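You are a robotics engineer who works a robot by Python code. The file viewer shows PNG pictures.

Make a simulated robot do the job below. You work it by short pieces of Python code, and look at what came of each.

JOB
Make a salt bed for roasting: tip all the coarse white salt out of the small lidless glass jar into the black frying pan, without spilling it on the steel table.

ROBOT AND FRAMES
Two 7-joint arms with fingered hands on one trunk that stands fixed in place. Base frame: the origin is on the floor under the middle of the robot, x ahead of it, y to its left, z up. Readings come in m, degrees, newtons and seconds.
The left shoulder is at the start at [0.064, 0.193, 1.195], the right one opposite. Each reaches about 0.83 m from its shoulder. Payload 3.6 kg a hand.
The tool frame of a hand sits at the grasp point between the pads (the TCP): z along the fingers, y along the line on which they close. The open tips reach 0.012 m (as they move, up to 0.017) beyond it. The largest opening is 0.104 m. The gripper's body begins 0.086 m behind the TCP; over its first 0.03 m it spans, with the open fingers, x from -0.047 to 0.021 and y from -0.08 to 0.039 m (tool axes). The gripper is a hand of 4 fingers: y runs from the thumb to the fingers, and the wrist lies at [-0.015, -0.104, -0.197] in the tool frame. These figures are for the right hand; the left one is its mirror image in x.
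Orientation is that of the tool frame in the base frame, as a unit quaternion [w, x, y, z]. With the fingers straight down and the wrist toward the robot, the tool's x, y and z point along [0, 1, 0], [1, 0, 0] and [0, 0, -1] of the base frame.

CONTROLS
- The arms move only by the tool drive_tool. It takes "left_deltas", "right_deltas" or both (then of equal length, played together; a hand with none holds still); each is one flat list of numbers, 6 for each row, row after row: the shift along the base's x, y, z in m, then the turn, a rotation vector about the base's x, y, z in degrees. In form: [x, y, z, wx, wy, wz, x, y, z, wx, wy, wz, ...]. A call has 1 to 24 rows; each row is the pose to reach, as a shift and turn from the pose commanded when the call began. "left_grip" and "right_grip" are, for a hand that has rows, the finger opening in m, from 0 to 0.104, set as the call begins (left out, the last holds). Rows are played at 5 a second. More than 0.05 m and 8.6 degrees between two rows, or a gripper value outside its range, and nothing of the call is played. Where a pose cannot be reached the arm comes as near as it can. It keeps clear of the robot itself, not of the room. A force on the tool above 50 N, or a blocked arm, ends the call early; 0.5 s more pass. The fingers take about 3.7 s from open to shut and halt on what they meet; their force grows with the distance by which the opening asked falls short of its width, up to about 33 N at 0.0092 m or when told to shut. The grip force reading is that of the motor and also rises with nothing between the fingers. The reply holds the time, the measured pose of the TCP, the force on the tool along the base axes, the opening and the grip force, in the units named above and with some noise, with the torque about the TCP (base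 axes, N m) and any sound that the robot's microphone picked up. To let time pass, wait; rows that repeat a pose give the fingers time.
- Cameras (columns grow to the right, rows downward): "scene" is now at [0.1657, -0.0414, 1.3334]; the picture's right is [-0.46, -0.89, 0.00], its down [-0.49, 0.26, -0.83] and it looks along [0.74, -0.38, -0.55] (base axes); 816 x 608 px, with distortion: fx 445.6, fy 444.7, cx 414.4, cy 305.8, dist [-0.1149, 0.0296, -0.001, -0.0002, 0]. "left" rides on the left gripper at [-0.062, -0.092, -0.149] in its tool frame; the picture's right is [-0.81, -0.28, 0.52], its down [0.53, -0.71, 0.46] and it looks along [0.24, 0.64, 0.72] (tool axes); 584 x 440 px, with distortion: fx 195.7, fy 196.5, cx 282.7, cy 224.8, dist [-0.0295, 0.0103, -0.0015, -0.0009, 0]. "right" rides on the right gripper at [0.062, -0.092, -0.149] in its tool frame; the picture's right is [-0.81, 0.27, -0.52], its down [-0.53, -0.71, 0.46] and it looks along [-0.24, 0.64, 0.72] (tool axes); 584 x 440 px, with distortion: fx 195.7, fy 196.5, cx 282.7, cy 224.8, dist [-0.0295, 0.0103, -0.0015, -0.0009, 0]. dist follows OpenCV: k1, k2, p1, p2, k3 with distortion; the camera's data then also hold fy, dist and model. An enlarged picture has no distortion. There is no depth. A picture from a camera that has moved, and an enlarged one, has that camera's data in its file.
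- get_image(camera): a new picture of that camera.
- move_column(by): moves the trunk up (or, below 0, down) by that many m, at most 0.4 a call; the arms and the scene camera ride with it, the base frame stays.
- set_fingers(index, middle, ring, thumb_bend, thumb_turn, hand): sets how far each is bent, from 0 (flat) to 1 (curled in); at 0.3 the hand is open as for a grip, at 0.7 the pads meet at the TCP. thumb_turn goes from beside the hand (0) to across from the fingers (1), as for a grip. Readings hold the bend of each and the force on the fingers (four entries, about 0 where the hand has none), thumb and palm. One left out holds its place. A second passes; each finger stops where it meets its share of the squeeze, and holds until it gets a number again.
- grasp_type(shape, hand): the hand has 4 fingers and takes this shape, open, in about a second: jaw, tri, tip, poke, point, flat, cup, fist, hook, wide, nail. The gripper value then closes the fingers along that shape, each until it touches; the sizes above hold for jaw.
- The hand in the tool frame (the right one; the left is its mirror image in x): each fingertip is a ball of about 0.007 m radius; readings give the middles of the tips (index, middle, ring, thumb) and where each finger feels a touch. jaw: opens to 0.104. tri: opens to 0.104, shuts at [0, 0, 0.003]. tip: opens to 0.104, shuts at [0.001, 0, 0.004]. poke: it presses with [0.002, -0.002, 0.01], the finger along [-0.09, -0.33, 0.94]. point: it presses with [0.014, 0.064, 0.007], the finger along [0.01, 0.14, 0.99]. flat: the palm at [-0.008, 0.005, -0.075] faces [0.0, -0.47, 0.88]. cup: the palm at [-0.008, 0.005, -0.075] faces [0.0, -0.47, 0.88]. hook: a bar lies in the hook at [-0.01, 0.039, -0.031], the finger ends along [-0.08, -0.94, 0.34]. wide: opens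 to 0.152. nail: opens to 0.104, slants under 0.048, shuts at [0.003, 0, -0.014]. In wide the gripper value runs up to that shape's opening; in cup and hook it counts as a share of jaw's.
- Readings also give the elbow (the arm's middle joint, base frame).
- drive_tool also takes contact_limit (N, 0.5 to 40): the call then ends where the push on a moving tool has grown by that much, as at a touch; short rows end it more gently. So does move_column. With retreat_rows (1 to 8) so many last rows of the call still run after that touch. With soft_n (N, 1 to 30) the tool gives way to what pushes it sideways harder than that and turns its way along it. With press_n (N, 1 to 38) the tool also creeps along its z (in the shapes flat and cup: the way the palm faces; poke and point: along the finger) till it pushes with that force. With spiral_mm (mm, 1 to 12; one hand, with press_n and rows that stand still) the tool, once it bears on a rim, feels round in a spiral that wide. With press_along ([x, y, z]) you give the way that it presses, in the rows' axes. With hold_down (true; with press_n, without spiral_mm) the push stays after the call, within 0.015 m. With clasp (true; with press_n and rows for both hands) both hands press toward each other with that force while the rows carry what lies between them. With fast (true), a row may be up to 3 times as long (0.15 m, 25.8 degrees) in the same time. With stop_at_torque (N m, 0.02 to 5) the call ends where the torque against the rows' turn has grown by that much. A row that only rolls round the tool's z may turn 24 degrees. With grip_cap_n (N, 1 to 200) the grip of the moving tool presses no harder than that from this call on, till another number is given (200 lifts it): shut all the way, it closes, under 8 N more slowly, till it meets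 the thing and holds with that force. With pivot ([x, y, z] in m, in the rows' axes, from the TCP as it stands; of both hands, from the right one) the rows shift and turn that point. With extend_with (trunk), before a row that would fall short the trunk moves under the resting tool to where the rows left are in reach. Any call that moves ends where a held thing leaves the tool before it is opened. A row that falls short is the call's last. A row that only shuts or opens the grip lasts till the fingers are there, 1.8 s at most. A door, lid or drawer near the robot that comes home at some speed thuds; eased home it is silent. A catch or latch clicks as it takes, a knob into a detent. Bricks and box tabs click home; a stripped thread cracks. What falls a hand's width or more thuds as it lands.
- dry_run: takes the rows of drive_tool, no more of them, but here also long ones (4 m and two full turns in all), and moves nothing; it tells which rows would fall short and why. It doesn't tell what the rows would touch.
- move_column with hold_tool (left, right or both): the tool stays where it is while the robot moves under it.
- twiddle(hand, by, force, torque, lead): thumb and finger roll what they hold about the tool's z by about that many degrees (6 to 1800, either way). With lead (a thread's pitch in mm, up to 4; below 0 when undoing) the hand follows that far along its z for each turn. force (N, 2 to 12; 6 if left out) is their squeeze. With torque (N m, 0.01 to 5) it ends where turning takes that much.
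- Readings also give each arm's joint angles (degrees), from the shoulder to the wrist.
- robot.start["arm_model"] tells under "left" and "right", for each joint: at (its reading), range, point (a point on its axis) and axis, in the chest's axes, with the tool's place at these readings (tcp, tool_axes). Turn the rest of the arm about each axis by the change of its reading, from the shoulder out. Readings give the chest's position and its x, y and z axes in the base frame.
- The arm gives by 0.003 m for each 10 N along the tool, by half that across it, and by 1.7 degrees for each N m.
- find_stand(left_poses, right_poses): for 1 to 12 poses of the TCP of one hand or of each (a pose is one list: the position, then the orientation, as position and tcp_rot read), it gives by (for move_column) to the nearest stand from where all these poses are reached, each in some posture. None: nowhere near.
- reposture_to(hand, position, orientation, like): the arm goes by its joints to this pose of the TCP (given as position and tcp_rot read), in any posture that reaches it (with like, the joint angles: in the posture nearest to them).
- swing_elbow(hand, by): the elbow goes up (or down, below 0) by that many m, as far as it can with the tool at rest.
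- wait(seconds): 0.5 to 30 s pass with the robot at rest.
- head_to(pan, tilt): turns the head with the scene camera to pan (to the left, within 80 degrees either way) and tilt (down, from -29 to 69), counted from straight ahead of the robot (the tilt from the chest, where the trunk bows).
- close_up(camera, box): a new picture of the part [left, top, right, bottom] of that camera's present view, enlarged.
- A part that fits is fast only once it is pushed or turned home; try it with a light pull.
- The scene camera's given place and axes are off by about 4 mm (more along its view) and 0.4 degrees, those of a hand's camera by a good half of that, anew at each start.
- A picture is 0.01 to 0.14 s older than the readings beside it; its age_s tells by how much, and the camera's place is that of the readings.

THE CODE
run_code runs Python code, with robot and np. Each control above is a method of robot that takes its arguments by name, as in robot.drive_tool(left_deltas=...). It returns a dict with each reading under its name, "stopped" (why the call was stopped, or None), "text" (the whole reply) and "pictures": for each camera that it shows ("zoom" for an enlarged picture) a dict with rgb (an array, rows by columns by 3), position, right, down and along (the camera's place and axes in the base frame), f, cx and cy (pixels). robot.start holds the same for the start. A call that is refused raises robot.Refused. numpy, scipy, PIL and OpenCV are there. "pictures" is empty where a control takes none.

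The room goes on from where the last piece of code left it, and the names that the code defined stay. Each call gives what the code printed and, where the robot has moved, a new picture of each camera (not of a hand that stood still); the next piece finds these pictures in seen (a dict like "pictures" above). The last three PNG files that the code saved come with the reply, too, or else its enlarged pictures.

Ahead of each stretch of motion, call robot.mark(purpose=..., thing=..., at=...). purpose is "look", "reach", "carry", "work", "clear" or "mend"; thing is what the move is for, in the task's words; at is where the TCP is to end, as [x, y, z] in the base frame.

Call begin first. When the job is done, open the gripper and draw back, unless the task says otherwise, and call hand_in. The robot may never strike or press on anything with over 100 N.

Request:
begin()

```text
The code runs in /workdir/runs/start0.
time: 0.0
left_position: [0.4198, -0.0208, 1.2504]
left_tcp_rot: [0.0, 0.707, 0.707, -0.001]
left_contact_force: [-0.3, 0.0, 0.0]
left_moment: [-0.01, 0.0, 0.0]
left_finger_gap: 0.1037
left_finger_force: 0.1
left_shape: jaw
left_bend: [0.3, 0.3, 0.3, 0.3, 0.97]
left_finger forces: [0.0, 0.1, 0.0, 0.0, 0.1, 0.0]
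left_fingertips: [[-0.006, 0.0581, 0.0027], [0.0114, 0.0591, 0.0043], [0.0278, 0.06, 0.0007], [-0.0001, -0.0592, 0.0021]]
left_joint angles: [142.2, 17.8, -68.7, 106.2, 85.0, -110.0, 85.6]
left_elbow: [0.3326, 0.2628, 1.342]
right_position: [0.3068, -0.3311, 1.2611]
right_tcp_rot: [0.0, 0.707, 0.707, 0.0]
right_contact_force: [0.5, -0.4, 0.1]
right_moment: [0.02, 0.0, -0.03]
right_finger_gap: 0.1035
right_finger_force: 0.2
right_shape: jaw
right_bend: [0.3, 0.3, 0.3, 0.3, 0.97]
right_finger forces: [0.0, 0.0, 0.0, 0.1, 0.1, 0.0]
right_fingertips: [[0.0055, 0.058, 0.0026], [-0.0113, 0.0593, 0.0044], [-0.0289, 0.0593, -0.0001], [0.0004, -0.0584, 0.0017]]
right_joint angles: [60.0, 100.5, 23.0, 124.0, -69.8, 100.3, -141.8]
right_elbow: [0.0484, -0.4962, 1.27]
trunk travel left (down, up): [-0.427, 0.109]
chest position: [0.0467, -0.0003, 1.2031]
chest axes: [[0.9004, -0.0002, -0.4351], [0.0002, 1.0, 0.0], [0.4351, -0.0001, 0.9004]]
head pan, tilt: [-27.4, 33.6]
at 0 s; pictures: scene, right, left
```

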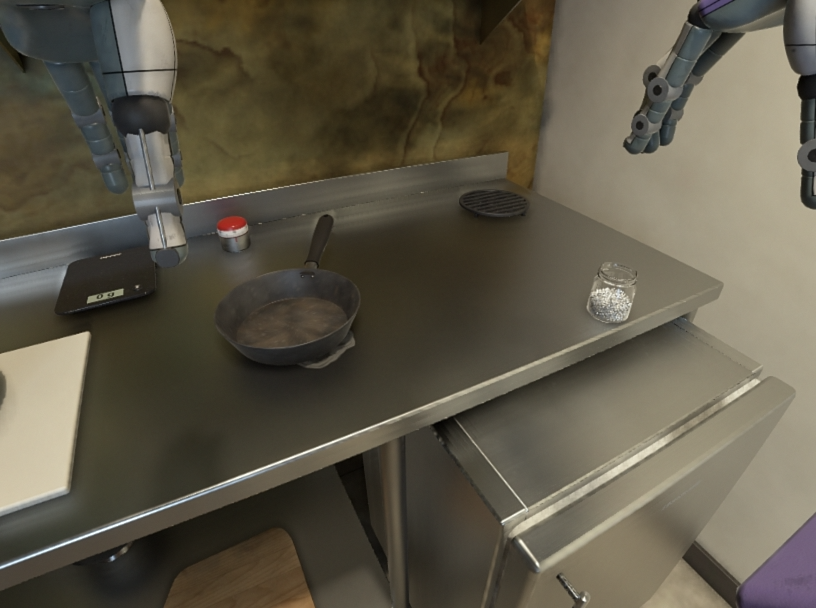

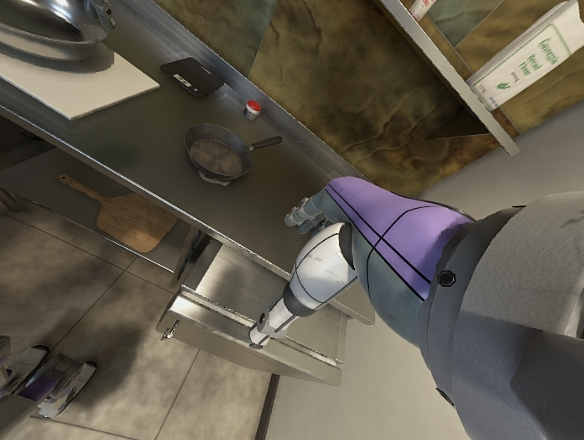

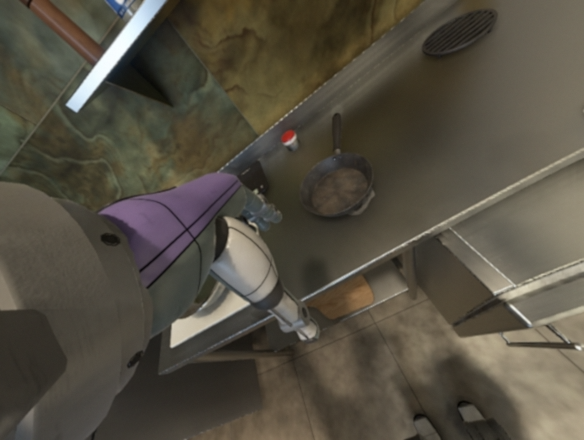

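```python
import numpy as np, cv2, json
from PIL import Image
st=robot.start
print({k:v for k,v in st.items() if k not in('pictures','text')})
for k,p in st['pictures'].items():
    print(k,{a:b for a,b in p.items() if a!='rgb'})
z1=robot.close_up(camera='scene',box=[560,245,664,335])['pictures']['zoom']
z2=robot.close_up(camera='scene',box=[195,200,395,380])['pictures']['zoom']
print({a:b for a,b in z1.items() if a!='rgb'})
print({a:b for a,b in z2.items() if a!='rgb'})
```

```text
{'stopped': None, 'time': 0.0, 'left_position': [0.4198, -0.0208, 1.2504], 'left_tcp_rot': [0.0, 0.707, 0.707, -0.001], 'left_contact_force': [-0.3, 0.0, 0.0], 'left_moment': [-0.01, 0.0, 0.0], 'left_finger_gap': 0.1037, 'left_finger_force': 0.1, 'left_shape': 'jaw', 'left_bend': [0.3, 0.3, 0.3, 0.3, 0.97], 'left_finger forces': [0.0, 0.1, 0.0, 0.0, 0.1, 0.0], 'left_fingertips': [[-0.006, 0.0581, 0.0027], [0.0114, 0.0591, 0.0043], [0.0278, 0.06, 0.0007], [-0.0001, -0.0592, 0.0021]], 'left_joint angles': [142.2, 17.8, -68.7, 106.2, 85.0, -110.0, 85.6], 'left_elbow': [0.3326, 0.2628, 1.342], 'right_position': [0.3068, -0.3311, 1.2611], 'right_tcp_rot': [0.0, 0.707, 0.707, 0.0], 'right_contact_force': [0.5, -0.4, 0.1], 'right_moment': [0.02, 0.0, -0.03], 'right_finger_gap': 0.1035, 'right_finger_force': 0.2, 'right_shape': 'jaw', 'right_bend': [0.3, 0.3, 0.3, 0.3, 0.97], 'right_finger forces': [0.0, 0.0, 0.0, 0.1, 0.1, 0.0], 'right_fingertips': [[0.0055, 0.058, 0.0026], [-0.0113, 0.0593, 0.0044], [-0.0289, 0.0593, -0.0001], [0.0004, -0.0584, 0.0017]], 'right_joint angles': [60.0, 100.5, 23.0, 124.0, -69.8, 100.3, -141.8], 'right_elbow': [0.0484, -0.4962, 1.27], 'trunk travel left (down, up)': [-0.427, 0.109], 'chest position': [0.0467, -0.0003, 1.2031], 'chest axes': [[0.9004, -0.0002, -0.4351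], [0.0002, 1.0, 0.0], [0.4351, -0.0001, 0.9004]], 'head pan, tilt': [-27.4, 33.6], 'arm_model': {'left': {'at': [142.22, 17.77, -68.66, 106.21, 84.97, -109.98, 85.63], 'range': [[-66.0, 170.0], [-23.0, 147.0], [-147.0, 147.0], [2.0, 144.0], [-164.0, 164.0], [-115.0, 115.0], [-172.0, 172.0]], 'point': [[0.02, 0.1246, 0.0], [0.02, 0.1926, 0.0], [0.0746, 0.2212, 0.0704], [0.1987, 0.262, 0.2479], [0.1891, 0.177, 0.2928], [0.1359, -0.0065, 0.3359], [0.1848, -0.0066, 0.3107]], 'axis': [[0.0, -1.0, 0.0], [-0.7903, 0.0, 0.6127], [-0.5834, -0.3053, -0.7526], [0.8042, -0.3465, -0.4829], [0.2718, 0.9369, -0.2198], [-0.456, -0.0757, -0.8867], [-0.8893, 0.0005, 0.4573]], 'slides': [False, False, False, False, False, False, False], 'tcp': [0.3157, -0.0216, 0.2037], 'tool_axes': [[0.0007, 1.0, 0.0002], [0.9004, -0.0007, 0.435], [0.435, -0.0001, -0.9004]]}, 'right': {'at': [59.99, 100.47, 23.01, 123.98, -69.79, 100.35, -141.78], 'range': [[-66.0, 170.0], [-23.0, 147.0], [-147.0, 147.0], [2.0, 144.0], [-164.0, 164.0], [-115.0, 115.0], [-172.0, 172.0]], 'point': [[0.02, -0.1246, 0.0], [0.02, -0.1926, 0.0], [0.0053, -0.2847, 0.0085], [-0.0254, -0.4973, 0.0572], [-0.0093, -0.4639, 0.1464], [0.0286, -0.3447, 0.2972], [0.0775, -0.3447, 0.272]], 'axis': [[0.0, -1.0, 0.0], [-0.5001, 0.0, -0.866], [-0.1574, -0.9833, 0.0909], [-0.9793, 0.1673, 0.1141], [0.1936, 0.6085, 0.7696], [-0.2827, 0.7857, -0.5502], [0.8894, -0.0001, -0.4571]], 'slides': [False, False, False, False, False, False, False], 'tcp': [0.2085, -0.3297, 0.165], 'tool_axes': [[0.0002, 1.0, 0.0001], [0.9003, -0.0002, 0.4353], [0.4353, 0.0, -0.9003]]}}}
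scene {'position': array([ 0.1657, -0.0414,  1.3334]), 'right': array([-0.461 , -0.8874,  0.    ]), 'down': array([-0.4912,  0.2551, -0.8329]), 'along': array([ 0.7391, -0.3839, -0.5535]), 'f': 445.6, 'cx': 414.4, 'cy': 305.8, 'fy': 444.7, 'dist': array([-0.1149,  0.0296, -0.001 , -0.0002,  0.    ]), 'model': 'radial', 'age_s': 0.026}
right {'position': array([ 0.2154, -0.2677,  1.4108]), 'right': array([ 0.2746, -0.8107,  0.5171]), 'down': array([-0.7143, -0.532 , -0.4547]), 'along': array([ 0.6437, -0.2446, -0.7251]), 'f': 195.7, 'cx': 282.7, 'cy': 224.8, 'fy': 196.5, 'dist': array([-0.0295,  0.0103, -0.0015, -0.0009,  0.    ]), 'model': 'radial', 'age_s': 0.048}
left {'position': array([ 0.3275, -0.0838,  1.4005]), 'right': array([-0.275 , -0.8115, -0.5156]), 'down': array([-0.7141,  0.5315, -0.4557]), 'along': array([ 0.6439,  0.2429, -0.7256]), 'f': 195.7, 'cx': 282.7, 'cy': 224.8, 'fy': 196.5, 'dist': array([-0.0295,  0.0103, -0.0015, -0.0009,  0.    ]), 'model': 'radial', 'age_s': 0.037}
{'position': array([ 0.1657, -0.0414,  1.3334]), 'right': array([-0.461 , -0.8874,  0.    ]), 'down': array([-0.4912,  0.2551, -0.8329]), 'along': array([ 0.7391, -0.3839, -0.5535]), 'f': 2880.9, 'cx': -907.2, 'cy': 408.0, 'age_s': 0.026}
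{'position': array([ 0.1657, -0.0414,  1.3334]), 'right': array([-0.461 , -0.8874,  0.    ]), 'down': array([-0.4912,  0.2551, -0.8329]), 'along': array([ 0.7391, -0.3839, -0.5535]), 'f': 1448.2, 'cx': 808.2, 'cy': 355.6, 'age_s': 0.026}
at 0 s; pictures: 002_zoom.png, 003_zoom.png
```

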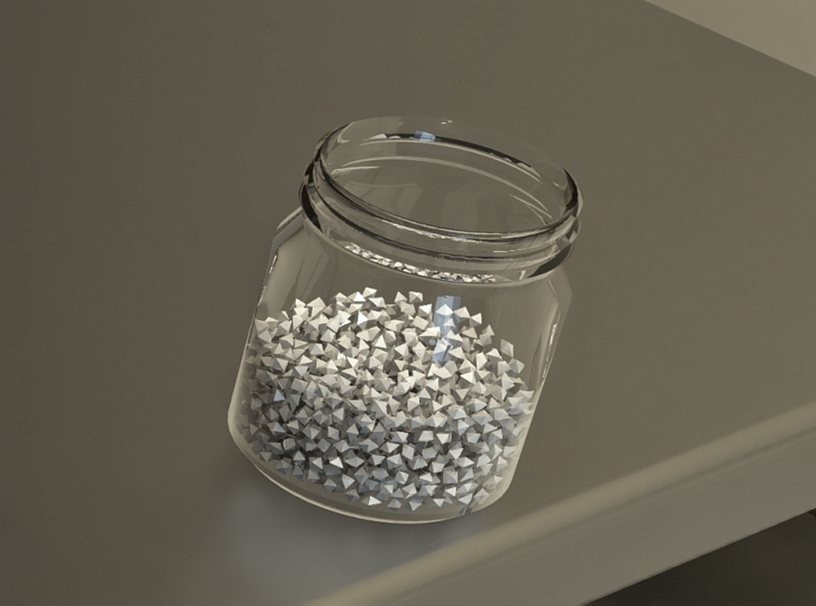

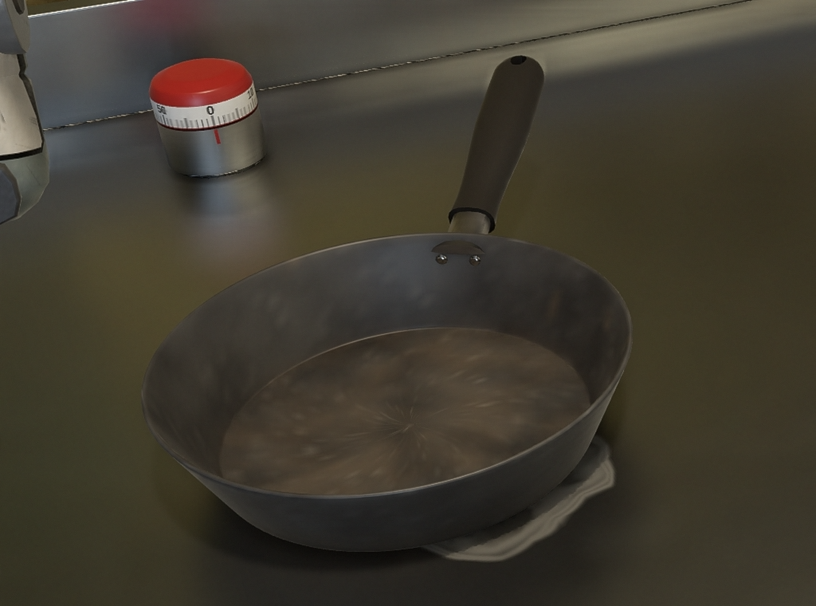

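```python
z3=robot.close_up(camera='scene',box=[280,310,380,385])['pictures']['zoom']
z4=robot.close_up(camera='right',box=[170,105,290,195])['pictures']['zoom']
z5=robot.close_up(camera='left',box=[270,105,420,230])['pictures']['zoom']
for z in (z3,z4,z5): print({a:b for a,b in z.items() if a!='rgb'}, z['rgb'].shape)
```

```text
{'position': array([ 0.1657, -0.0414,  1.3334]), 'right': array([-0.461 , -0.8874,  0.    ]), 'down': array([-0.4912,  0.2551, -0.8329]), 'along': array([ 0.7391, -0.3839, -0.5535]), 'f': 3535.3, 'cx': 1085.2, 'cy': -33.6, 'age_s': 0.026} (606, 816, 3)
{'position': array([ 0.2154, -0.2677,  1.4108]), 'right': array([ 0.2746, -0.8107,  0.5171]), 'down': array([-0.7143, -0.532 , -0.4547]), 'along': array([ 0.6437, -0.2446, -0.7251]), 'f': 940.7, 'cx': 548.2, 'cy': 582.7, 'age_s': 0.048} (443, 584, 3)
{'position': array([ 0.3275, -0.0838,  1.4005]), 'right': array([-0.275 , -0.8115, -0.5156]), 'down': array([-0.7141,  0.5315, -0.4557]), 'along': array([ 0.6439,  0.2429, -0.7256]), 'f': 684.8, 'cx': 69.5, 'cy': 423.8, 'age_s': 0.037} (443, 584, 3)
at 0 s; pictures: 004_zoom.png, 005_zoom.png, 006_zoom.png
```

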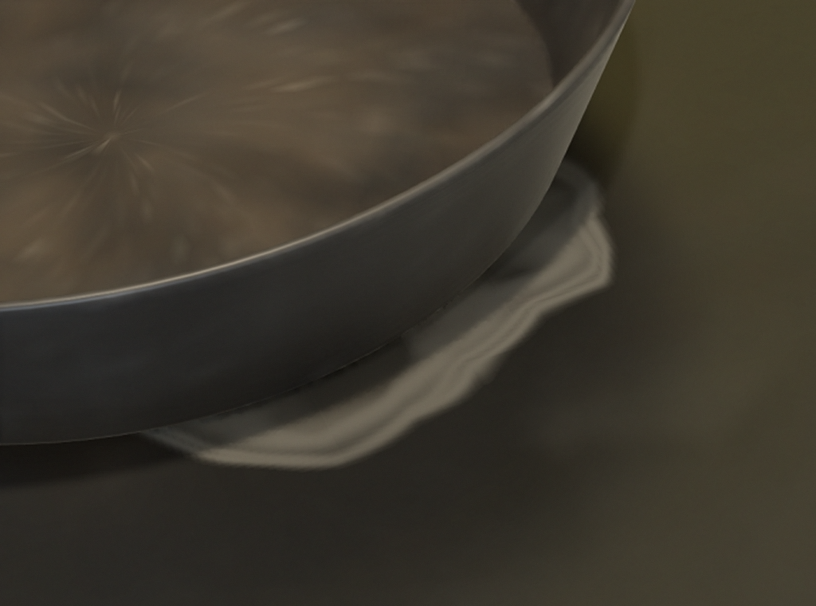

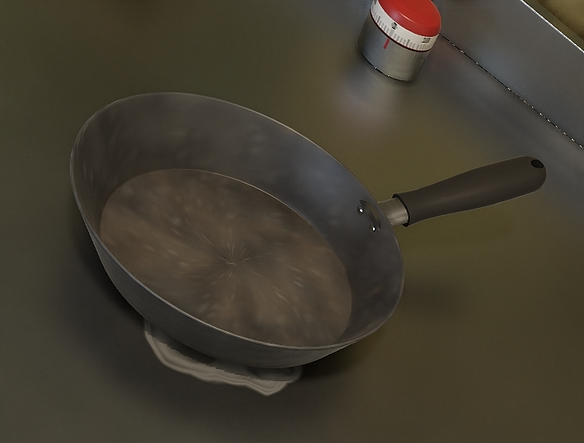

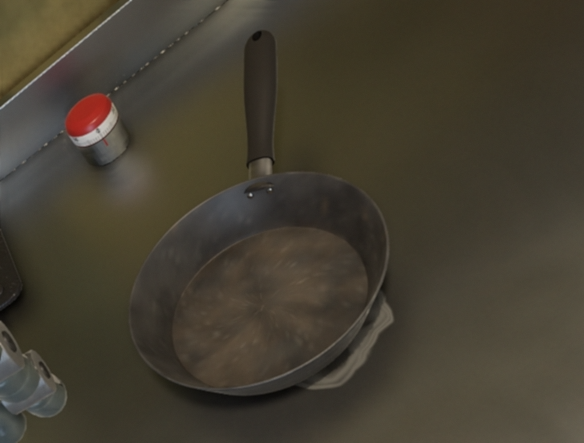

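```python
from scipy.optimize import least_squares
from scipy.spatial.transform import Rotation as Rot
def ray(p,u,v):
    if 'dist' in p and p.get('dist') is not None:
        K=np.array([[p['f'],0,p['cx']],[0,p.get('fy',p['f']),p['cy']],[0,0,1]])
        x,y=cv2.undistortPointsIter(np.array([[[u,v]]],float),K,np.array(p['dist']),None,None,(3,50,1e-9))[0,0]
    else: x,y=(u-p['cx'])/p['f'],(v-p['cy'])/p['f']
    d=p['right']*x+p['down']*y+p['along']
    return np.array(p['position']),d/np.linalg.norm(d)
def proj(p,P):
    P=np.atleast_2d(P)-p['position']
    c=np.stack([P@p['right'],P@p['down'],P@p['along']],1)
    if 'dist' in p and p.get('dist') is not None:
        K=np.array([[p['f'],0,p['cx']],[0,p.get('fy',p['f']),p['cy']],[0,0,1]])
        return cv2.projectPoints(c,np.zeros(3),np.zeros(3),K,np.array(p['dist']))[0][:,0]
    return np.stack([c[:,0]/c[:,2]*p['f']+p['cx'],c[:,1]/c[:,2]*p['f']+p['cy']],1)
def tri(obs):
    A=np.zeros((3,3));b=np.zeros(3);rs=[ray(*o) for o in obs]
    for o,d in rs:
        M=np.eye(3)-np.outer(d,d);A+=M;b+=M@o
    P=np.linalg.solve(A,b)
    return P,[round(float(np.linalg.norm(np.cross(P-o,d))),4) for o,d in rs]
def onz(p,u,v,z):
    o,d=ray(p,u,v);return o+d*(z-o[2])/d[2]
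np.set_printoptions(precision=4,suppress=True,linewidth=150)
print('centre',tri([(z2,405,430),(z4,232,262),(z5,260,309)]))
print('hole',tri([(z2,518,60),(z4,537,163),(z5,257,36)]))
print('riv1',tri([(z2,441,259),(z4,361,210),(z5,250,194)]))
print('riv2',tri([(z2,475,259),(z4,375,227),(z5,270,188)]))
print('stain corner',tri([(z2,613,484),(z4,270,395),(z5,393,321)]))
print('stain corner2',tri([(z2,448,558),(z4,146,335),(z5,310,389)]))
print('timer tick',tri([(z2,218,137),(z4,387,43),(z5,105,143)]))
for n,z in (('a',z2),('b',z4),('c',z5)): 
    Image.fromarray(z['rgb']).resize((z['rgb'].shape[1]*2,z['rgb'].shape[0]*2),Image.LANCZOS).save(f'{n}.png')
```

```text
centre (array([ 0.7438, -0.1277,  0.9204]), [0.0032, 0.0033, 0.0003])
hole (array([ 0.9619, -0.2649,  1.003 ]), [0.0036, 0.0032, 0.0017])
riv1 (array([ 0.8363, -0.1764,  0.9544]), [0.0034, 0.004, 0.0016])
riv2 (array([ 0.8271, -0.1922,  0.9554]), [0.0034, 0.0033, 0.0016])
stain corner (array([ 0.6608, -0.202 ,  0.9183]), [0.0044, 0.0039, 0.0007])
stain corner2 (array([ 0.6452, -0.1214,  0.9194]), [0.0041, 0.0041, 0.0001])
timer tick (array([ 1.0712, -0.0974,  0.944 ]), [0.0025, 0.003, 0.0006])
at 0 s; pictures: a.png, b.png, c.png
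```

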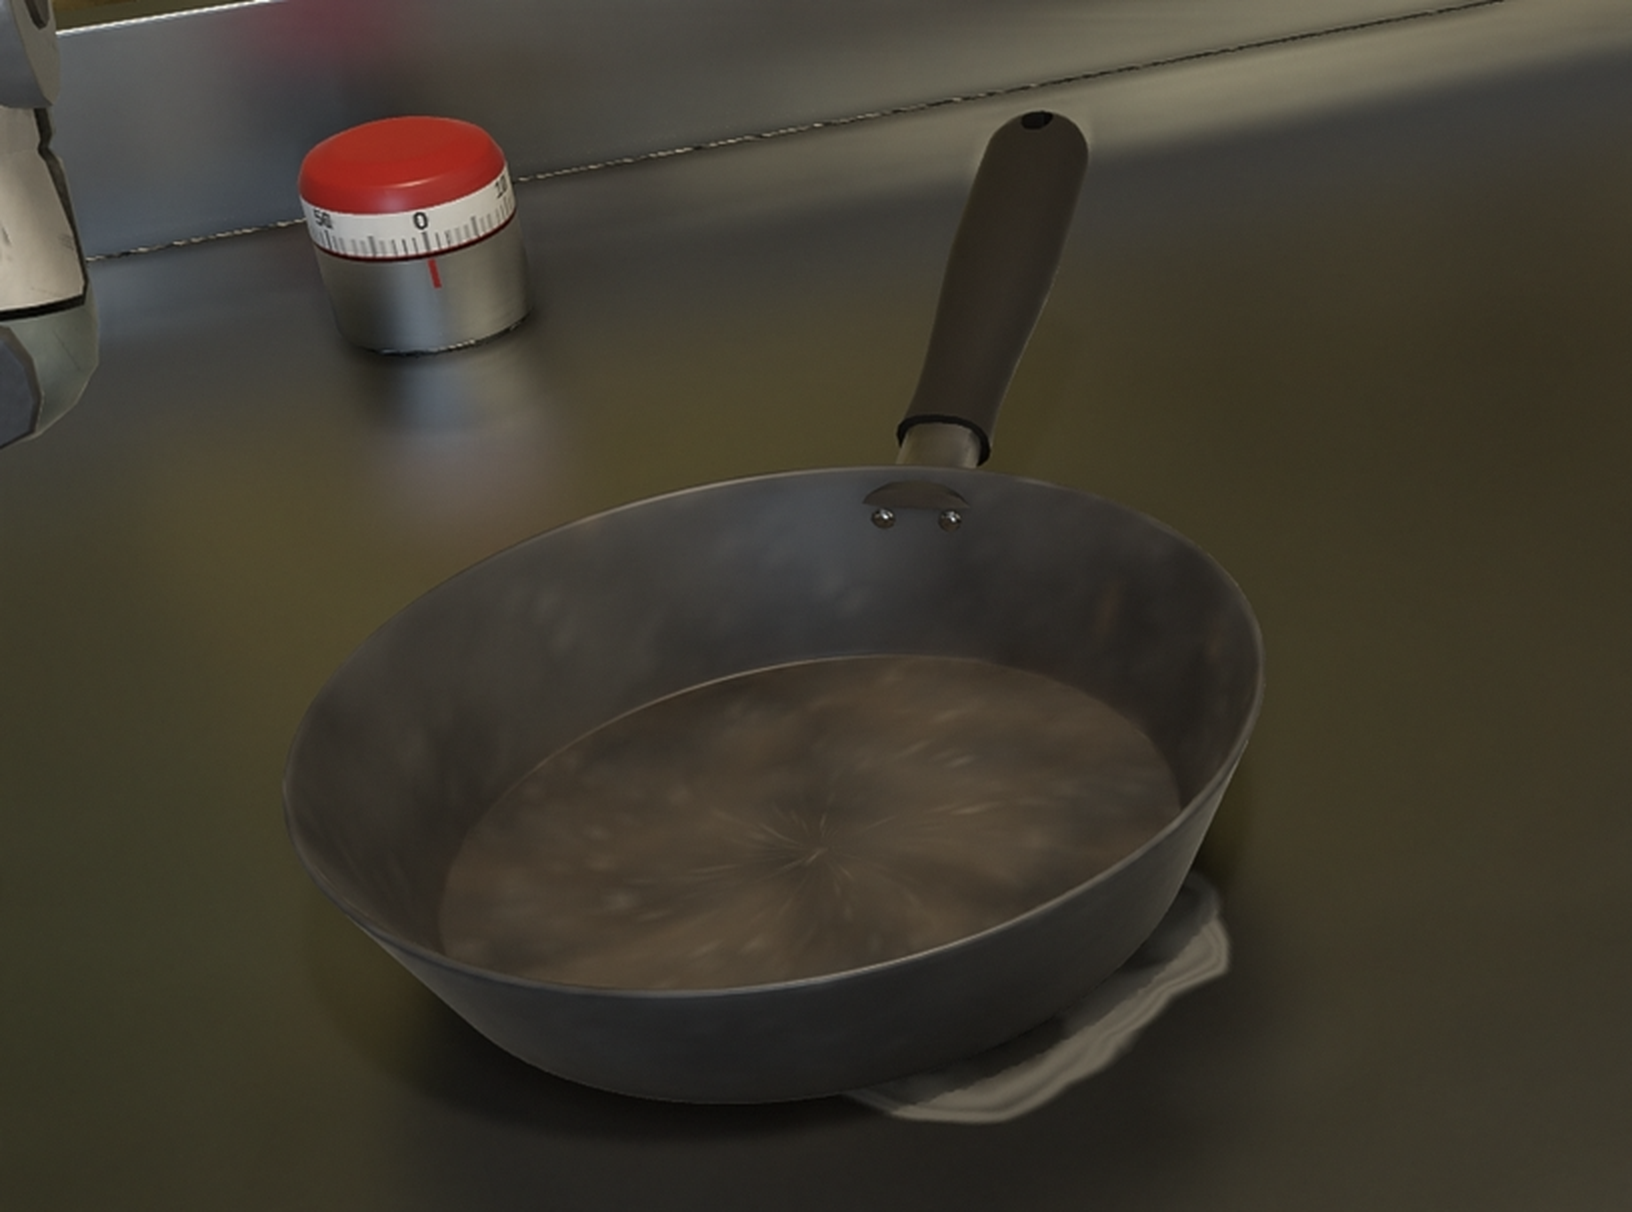

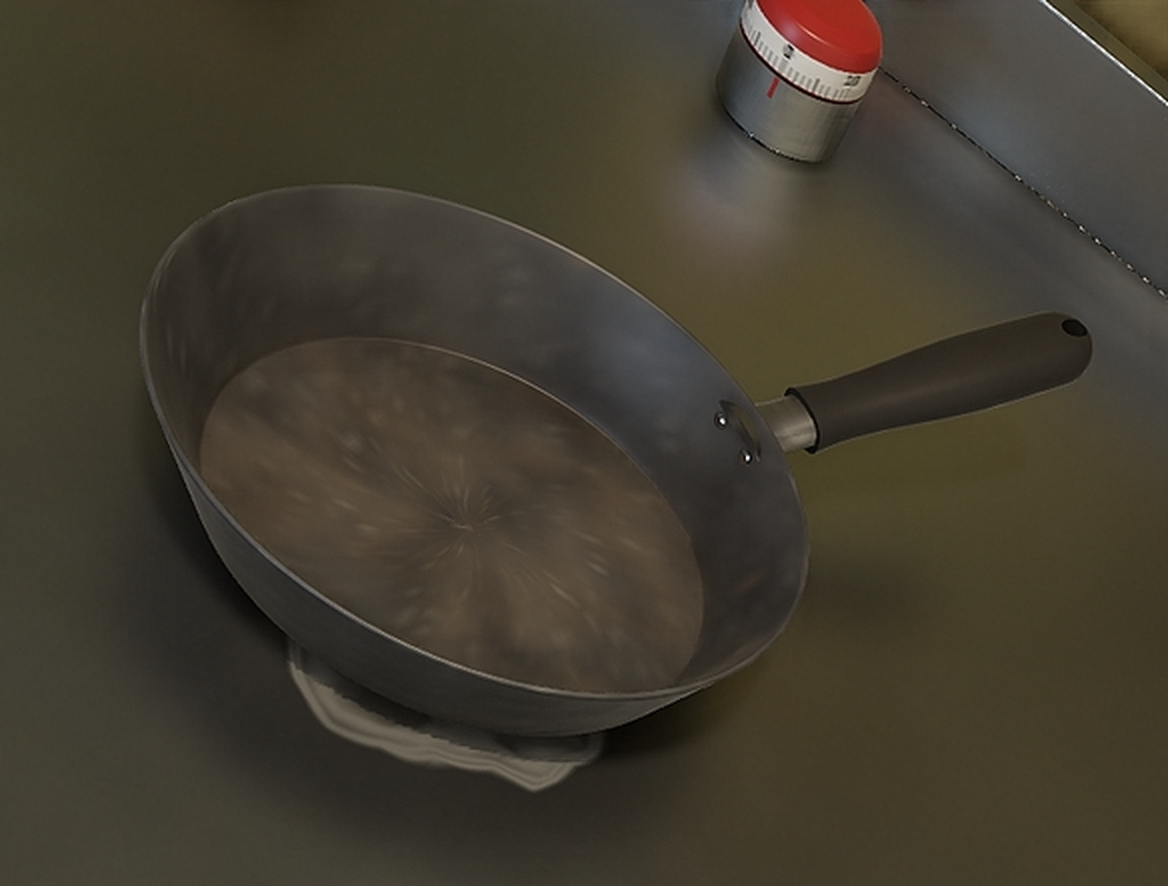

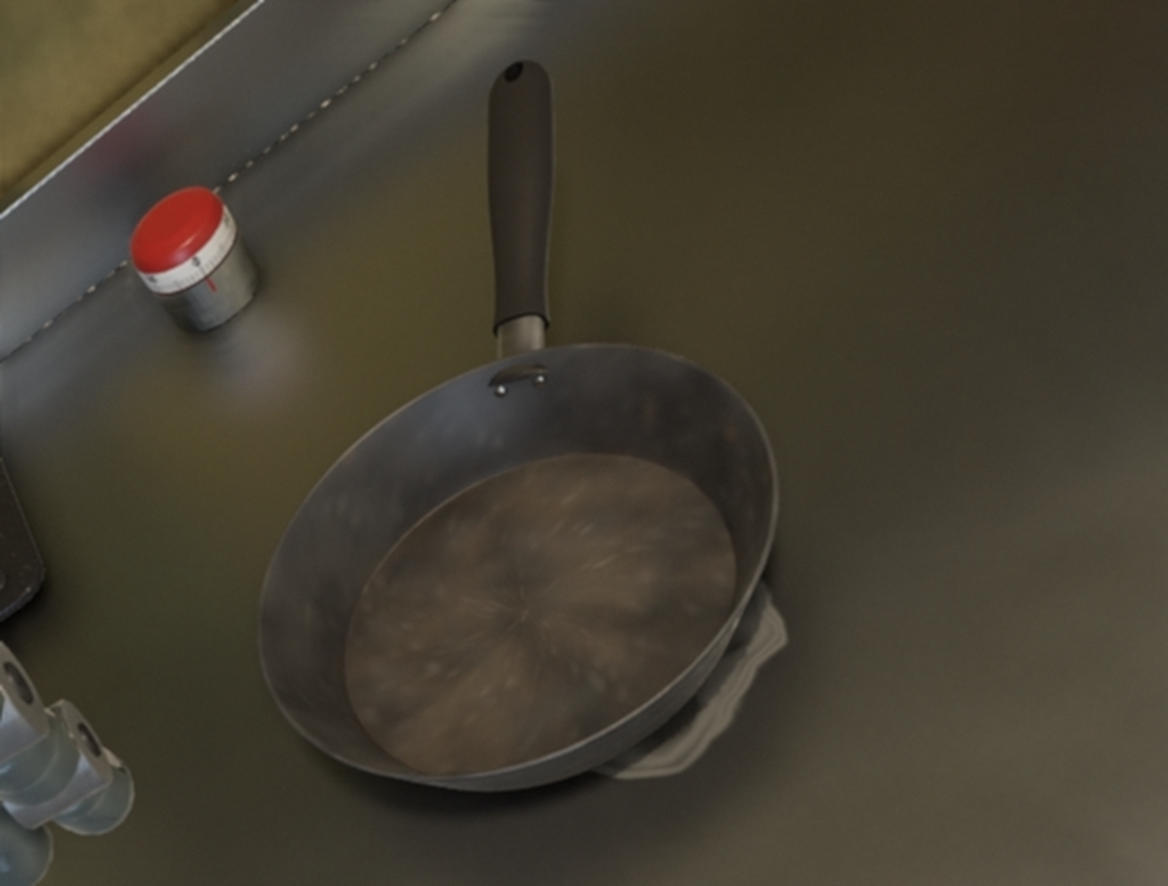

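```python
z6=robot.close_up(camera='left',box=[504,75,584,165])['pictures']['zoom']
z7=robot.close_up(camera='right',box=[270,190,400,340])['pictures']['zoom']
z8=robot.close_up(camera='scene',box=[440,140,800,420])['pictures']['zoom']
for z in (z6,z7,z8): print({a:b for a,b in z.items() if a!='rgb'}, z['rgb'].shape)
```

```text
{'position': array([ 0.3275, -0.0838,  1.4005]), 'right': array([-0.275 , -0.8115, -0.5156]), 'down': array([-0.7141,  0.5315, -0.4557]), 'along': array([ 0.6439,  0.2429, -0.7256]), 'f': 942.6, 'cx': -896.2, 'cy': 728.9, 'age_s': 0.037} (443, 584, 3)
{'position': array([ 0.2154, -0.2677,  1.4108]), 'right': array([ 0.2746, -0.8107,  0.5171]), 'down': array([-0.7143, -0.532 , -0.4547]), 'along': array([ 0.6437, -0.2446, -0.7251]), 'f': 569.6, 'cx': 136.2, 'cy': 101.6, 'age_s': 0.048} (443, 584, 3)
{'position': array([ 0.1657, -0.0414,  1.3334]), 'right': array([-0.461 , -0.8874,  0.    ]), 'down': array([-0.4912,  0.2551, -0.8329]), 'along': array([ 0.7391, -0.3839, -0.5535]), 'f': 878.2, 'cx': -34.4, 'cy': 358.2, 'age_s': 0.026} (606, 816, 3)
at 0 s; pictures: 007_zoom.png, 008_zoom.png, 009_zoom.png
```

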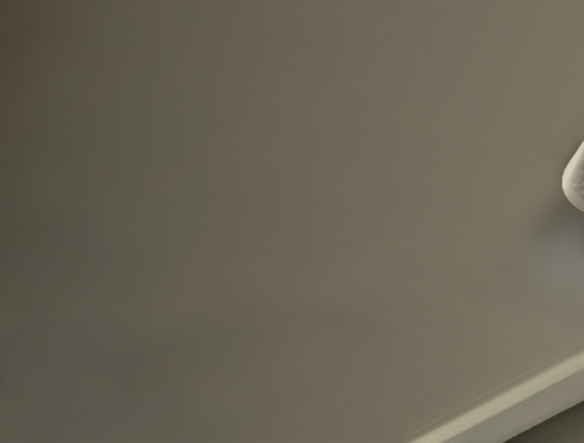

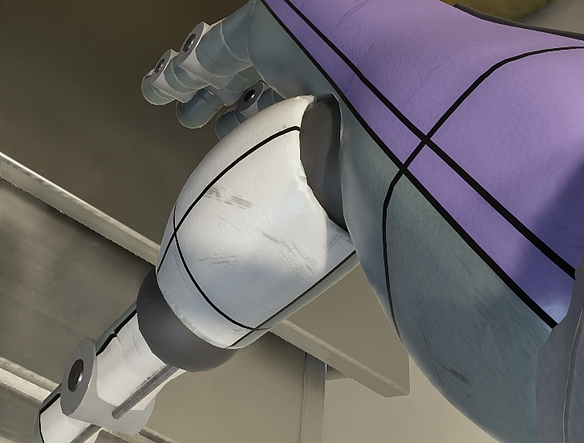

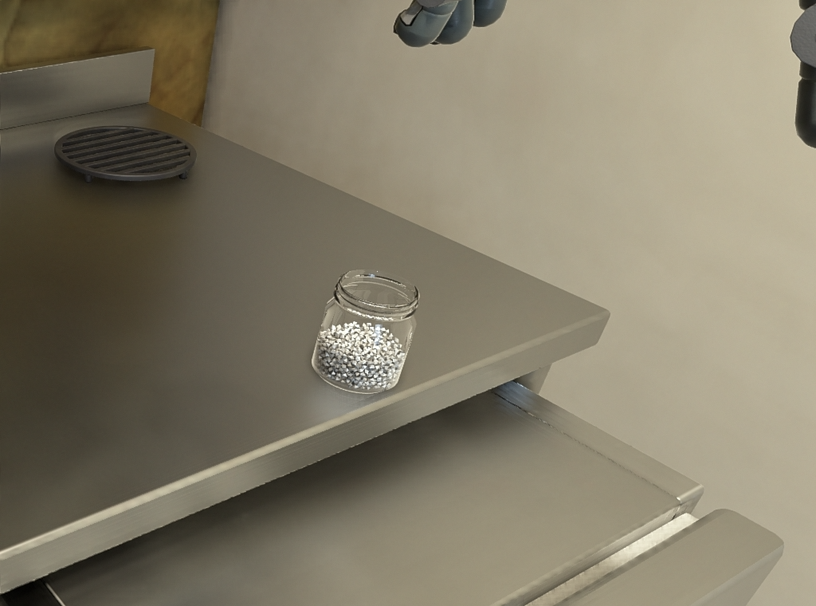

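```python
cams={'s':z2,'r':z4,'l':z5}
pts=[ # a,b,c doubled px
 [(815,858),(463,525),(519,617)],
 [(1036,120),(1074,327),(514,71)],
 [(883,518),(722,420),(501,389)],
 [(950,520),(747,457),(540,379)],
 [(436,275),(773,87),(211,286)],
 [(1228,970),(537,791),(787,642)],
]
def adj(p,x):
    q=dict(p);R=Rot.from_rotvec(x[3:6]).as_matrix()
    q['position']=p['position']+x[:3]
    for k in('right','down','along'):q[k]=R@p[k]
    return q
rim={'s':[(285,790),(330,680),(440,585),(600,513),(760,476),(1050,483),(1170,528),(1240,595),(1263,670),(1235,755),(1150,845),(1000,927),(850,972),(660,994),(500,980),(380,935),(310,870)],
     'r':[(140,330),(165,255),(230,202),(340,184),(480,213),(600,268),(700,345),(795,480),(808,560),(780,635),(700,683),(600,695),(480,672),(380,630),(280,565),(190,465)],
     'l':[(260,630),(285,535),(350,450),(440,387),(600,343),(700,366),(760,425),(778,500),(760,575),(700,660),(600,733),(480,775),(380,773),(300,730)]}
def circ_res(p,uv,C,r):
    out=[]
    for u,v in uv:
        P=onz(p,u,v,C[2]);d=P-C;Q=C+d/np.linalg.norm(d)*r
        t=np.cross([0,0,1],d/np.linalg.norm(d))
        a,b=proj(p,[Q,Q+t*1e-4]);t2=(b-a)/np.linalg.norm(b-a)
        e=np.array([u,v])-a;out.append(e[0]*t2[1]-e[1]*t2[0])
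    return out
def h(uv):return [((u+.5)/2-.5,(v+.5)/2-.5) for u,v in uv]
def res(x):
    r=[];cs={k:adj(cams[k],x[6*i:6*i+6]) for i,k in enumerate('srl')}
    for i,k in enumerate('srl'):
        s=1 if k=='s' else .55
        r+=list(x[6*i:6*i+3]/(.003*s))+list(x[6*i+3:6*i+6]/np.radians(.3*s))
    for j,o in enumerate(pts):
        P=x[22+3*j:25+3*j]
        for k,uv in zip('srl',h(o)): r+=list((proj(cs[k],P)[0]-uv)/.8)
    for k in 'srl': r+=list(np.array(circ_res(cs[k],h(rim[k]),x[18:21],x[21]))/1.0)
    r+=list((x[18:20]-x[22:24])/.001)
    return np.array(r)
x0=np.r_[np.zeros(18),.744,-.128,.97,.11,np.concatenate([tri([(cams[k],*uv) for k,uv in zip('srl',h(o))])[0] for o in pts])]
s=least_squares(res,x0,x_scale=.001)
X=s.x;cov=np.linalg.inv(s.jac.T@s.jac)
print(s.cost,X[:18].reshape(3,6),X[18:22],np.sqrt(np.diag(cov))[18:22],X[22:].reshape(-1,3))
E={'scene':X[:6],'right':X[6:12],'left':X[12:18]}
Image.fromarray(z1['rgb'][80:560,180:640]).resize((1380,1440),Image.LANCZOS).save('a.png')
```

```text
20.779396953098697 [[-0.0062 -0.0011  0.0002  0.0044 -0.002  -0.0034]
 [ 0.0015  0.0008  0.0005  0.0018 -0.0033 -0.0006]
 [ 0.0003 -0.0004 -0.0006  0.0001  0.0004  0.0007]] [ 0.7396 -0.1303  0.9704  0.1081] [0.006  0.0016 0.0052 0.0013] [[ 0.74   -0.1287  0.9244]
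 [ 0.9575 -0.2649  1.0061]
 [ 0.8326 -0.1766  0.9576]
 [ 0.8232 -0.1917  0.9576]
 [ 1.0634 -0.0984  0.9491]
 [ 0.6589 -0.2019  0.92  ]]
at 0 s; pictures: a.png
```

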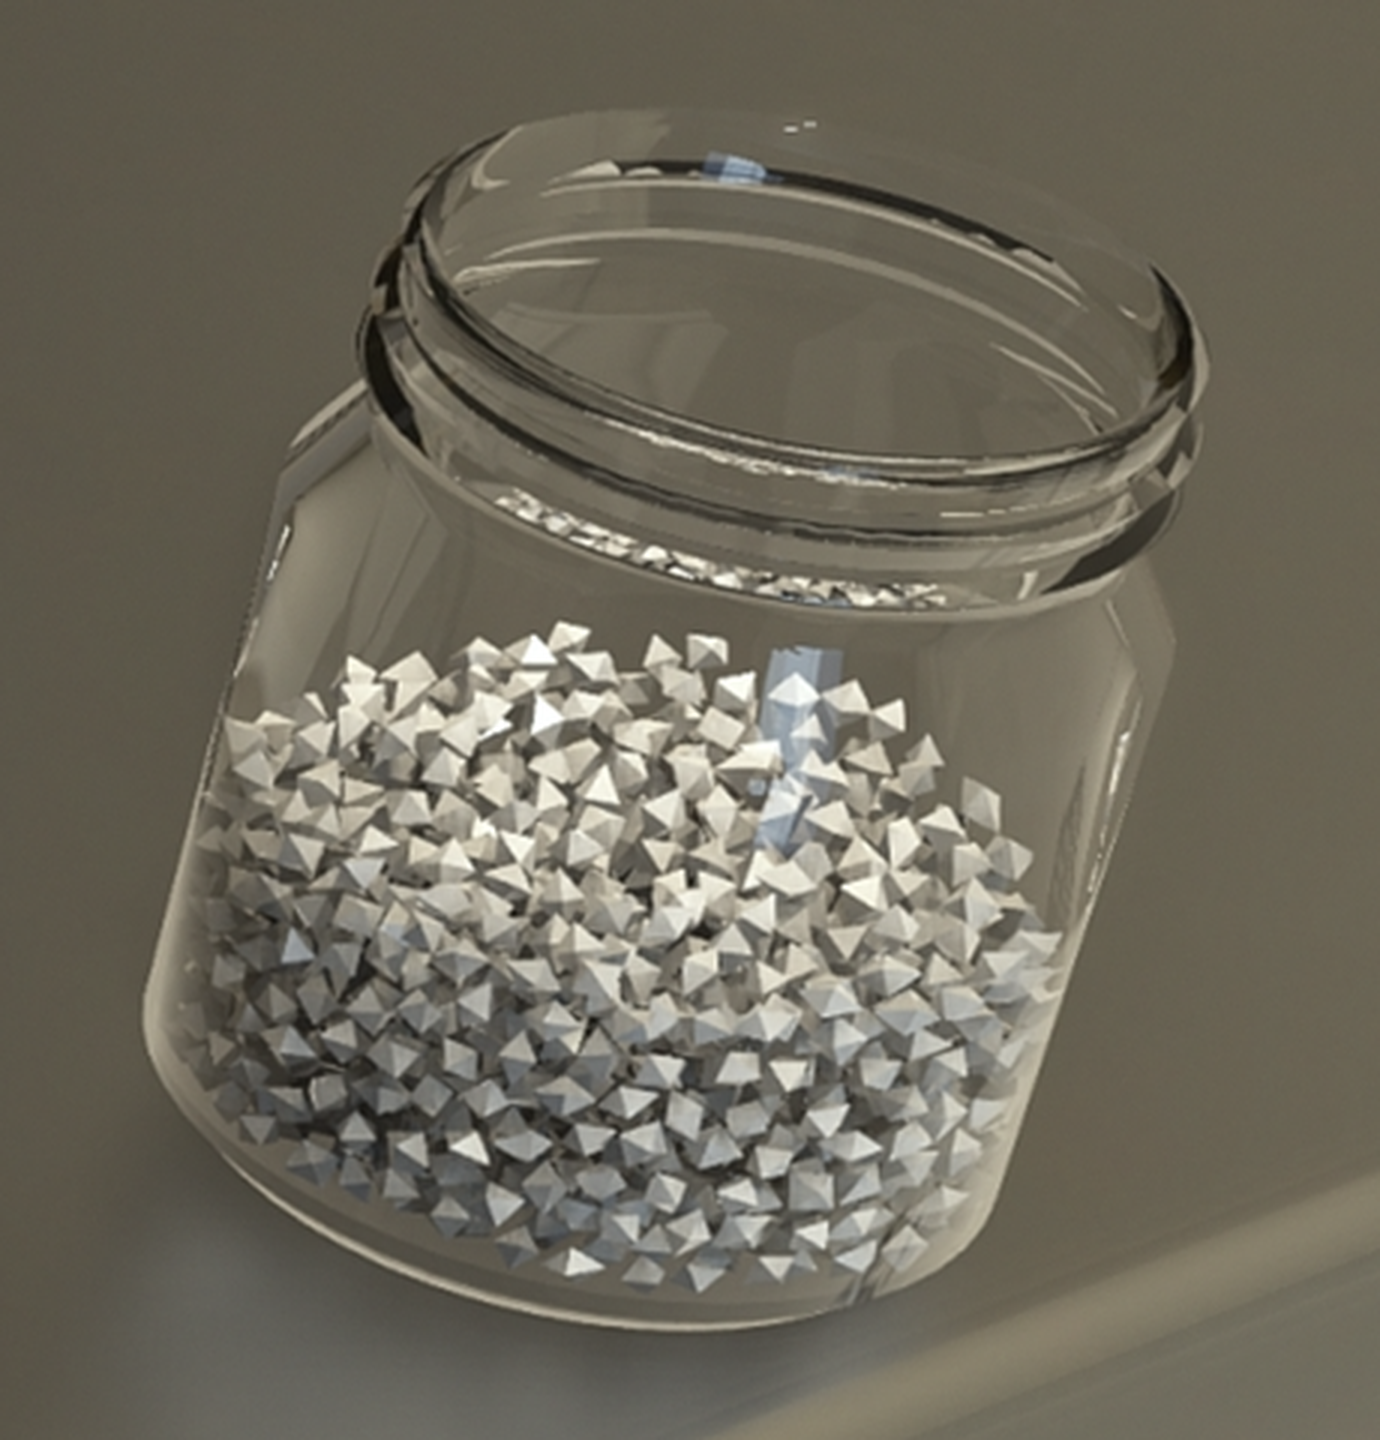

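```python
ZT=0.920
c1=adj(z1,E['scene'])
def g(uv):return [(180+(u+.5)/3-.5,80+(v+.5)/3-.5) for u,v in uv]
bot=g([(230,1172),(330,1240),(450,1292),(600,1326),(750,1328),(850,1305)])
top=g([(425,200),(510,128),(650,108),(850,130),(1050,195),(1160,268),(1190,360),(1100,455),(900,480),(700,450),(550,385),(440,290)])
left=g([(275,497),(220,720),(147,985)]);right=g([(1172,660),(1100,870),(990,1215)])
def sil(p,uv,C,r):
    out=[]
    for u,v in uv:
        o,d=ray(p,u,v);n=np.cross(d,[0,0,1]);n/=np.linalg.norm(n)
        out.append((abs(n@(np.r_[C[:2],0]-o))-r)*4000)
    return out
def rj(x):
    return np.r_[circ_res(c1,bot,np.r_[x[:2],ZT],x[2]-.003),circ_res(c1,top,np.r_[x[:2],x[3]],x[4]),sil(c1,left+right,x,x[2])]
s=least_squares(rj,[.5,-.6,.037,1.0,.03],x_scale=.001);J=s.x;print(J,s.cost)
im=z1['rgb'].copy()
def circ(C,r,n=90):
    a=np.linspace(0,2*np.pi,n);return np.array(C)+r*np.c_[np.cos(a),np.sin(a),0*a]
for z,r in((ZT,J[2]-.003),(ZT+.004,J[2]),(ZT+.06,J[2]),(ZT+.068,J[4]),(J[3],J[4])):
    cv2.polylines(im,[proj(c1,circ([J[0],J[1],z],r)).round().astype(np.int32)],False,(255,0,0),1)
Image.fromarray(im).save('a.png')
c8=adj(z8,E['scene'])
for uv in((610,311),(0,552),(300,433),(200,127),(150,104)):print(onz(c8,*uv,ZT))
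cs=adj(st['pictures']['scene'],E['scene'])
for uv in((0,563),(400,413),(88,337),(70,495),(155,290),(235,250)):print(onz(cs,*uv,ZT))
print(sil(adj(z6,E['left']),[(563,178),(582,143)],J,J[2]))
```

```text
[ 0.5147 -0.5633  0.0315  1.0237  0.027 ] 1126.7600883205391
[ 0.5023 -0.8883  0.92  ]
[ 0.5031 -0.245   0.92  ]
[ 0.5032 -0.5041  0.92  ]
[ 1.0756 -0.8912  0.92  ]
[ 1.1919 -0.8935  0.92  ]
[0.503  0.2259 0.92  ]
[ 0.5072 -0.2023  0.92  ]
[0.8774 0.177  0.92  ]
[0.5582 0.1705 0.92  ]
[0.9842 0.0707 0.92  ]
[ 1.0809 -0.0922  0.92  ]
[np.float64(30.11663978706258), np.float64(34.6009634167814)]
at 0 s; pictures: a.png
```

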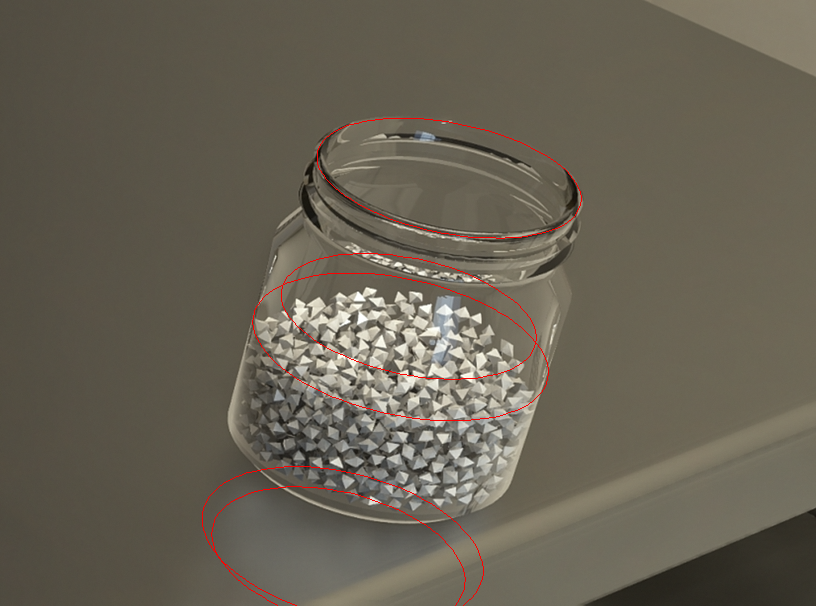

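```python
s=least_squares(rj,[.55,-.615,.034,.995,.03],x_scale=.001);J=s.x;print(J,s.cost)
im=z1['rgb'].copy()
for z,r in((ZT,J[2]-.003),(ZT+.004,J[2]),(ZT+.054,J[2]),(ZT+.062,J[4]),(J[3],J[4])):
    cv2.polylines(im,[proj(c1,circ([J[0],J[1],z],r)).round().astype(np.int32)],False,(255,0,0),1)
Image.fromarray(im).save('a.png')
print(np.array(sil(adj(z6,E['left']),[(563,178),(582,143)],J,J[2]))/4000)
```

```text
[ 0.5424 -0.6034  0.0336  0.9998  0.0291] 36.46207241103941
[-0.0021 -0.0008]
at 0 s; pictures: a.png
```

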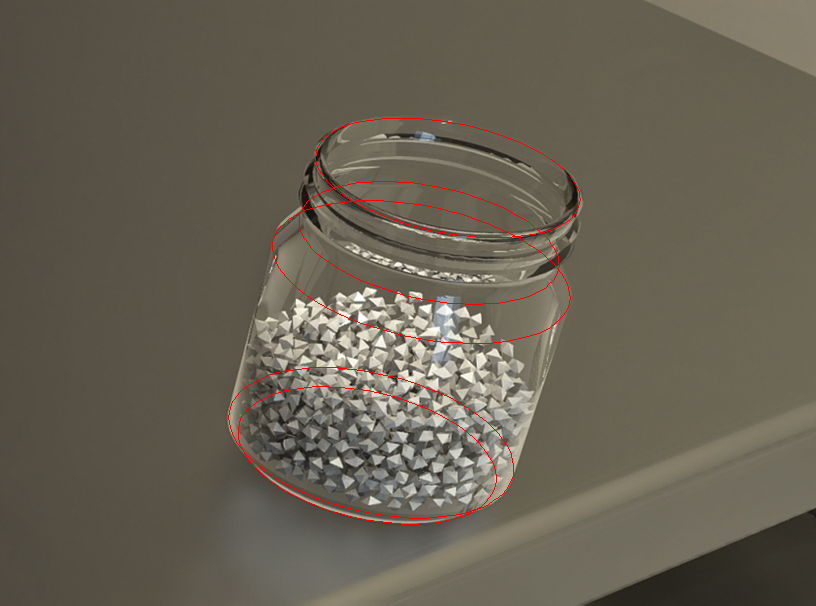

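```python
z9=robot.close_up(camera='scene',box=[580,0,816,220])['pictures']['zoom']
z10=robot.close_up(camera='scene',box=[0,0,300,280])['pictures']['zoom']
z11=robot.close_up(camera='right',box=[140,220,380,400])['pictures']['zoom']
cr=adj(st['pictures']['right'],E['right']);cl=adj(st['pictures']['left'],E['left'])
print('fridge corner',tri([(cs,503,521),(cr,181,286),(cl,499,295)]))
```

```text
fridge corner (array([ 0.3539, -0.2592,  0.8563]), [0.0031, 0.0013, 0.0021])
at 0 s; pictures: 010_zoom.png, 011_zoom.png, 012_zoom.png
```

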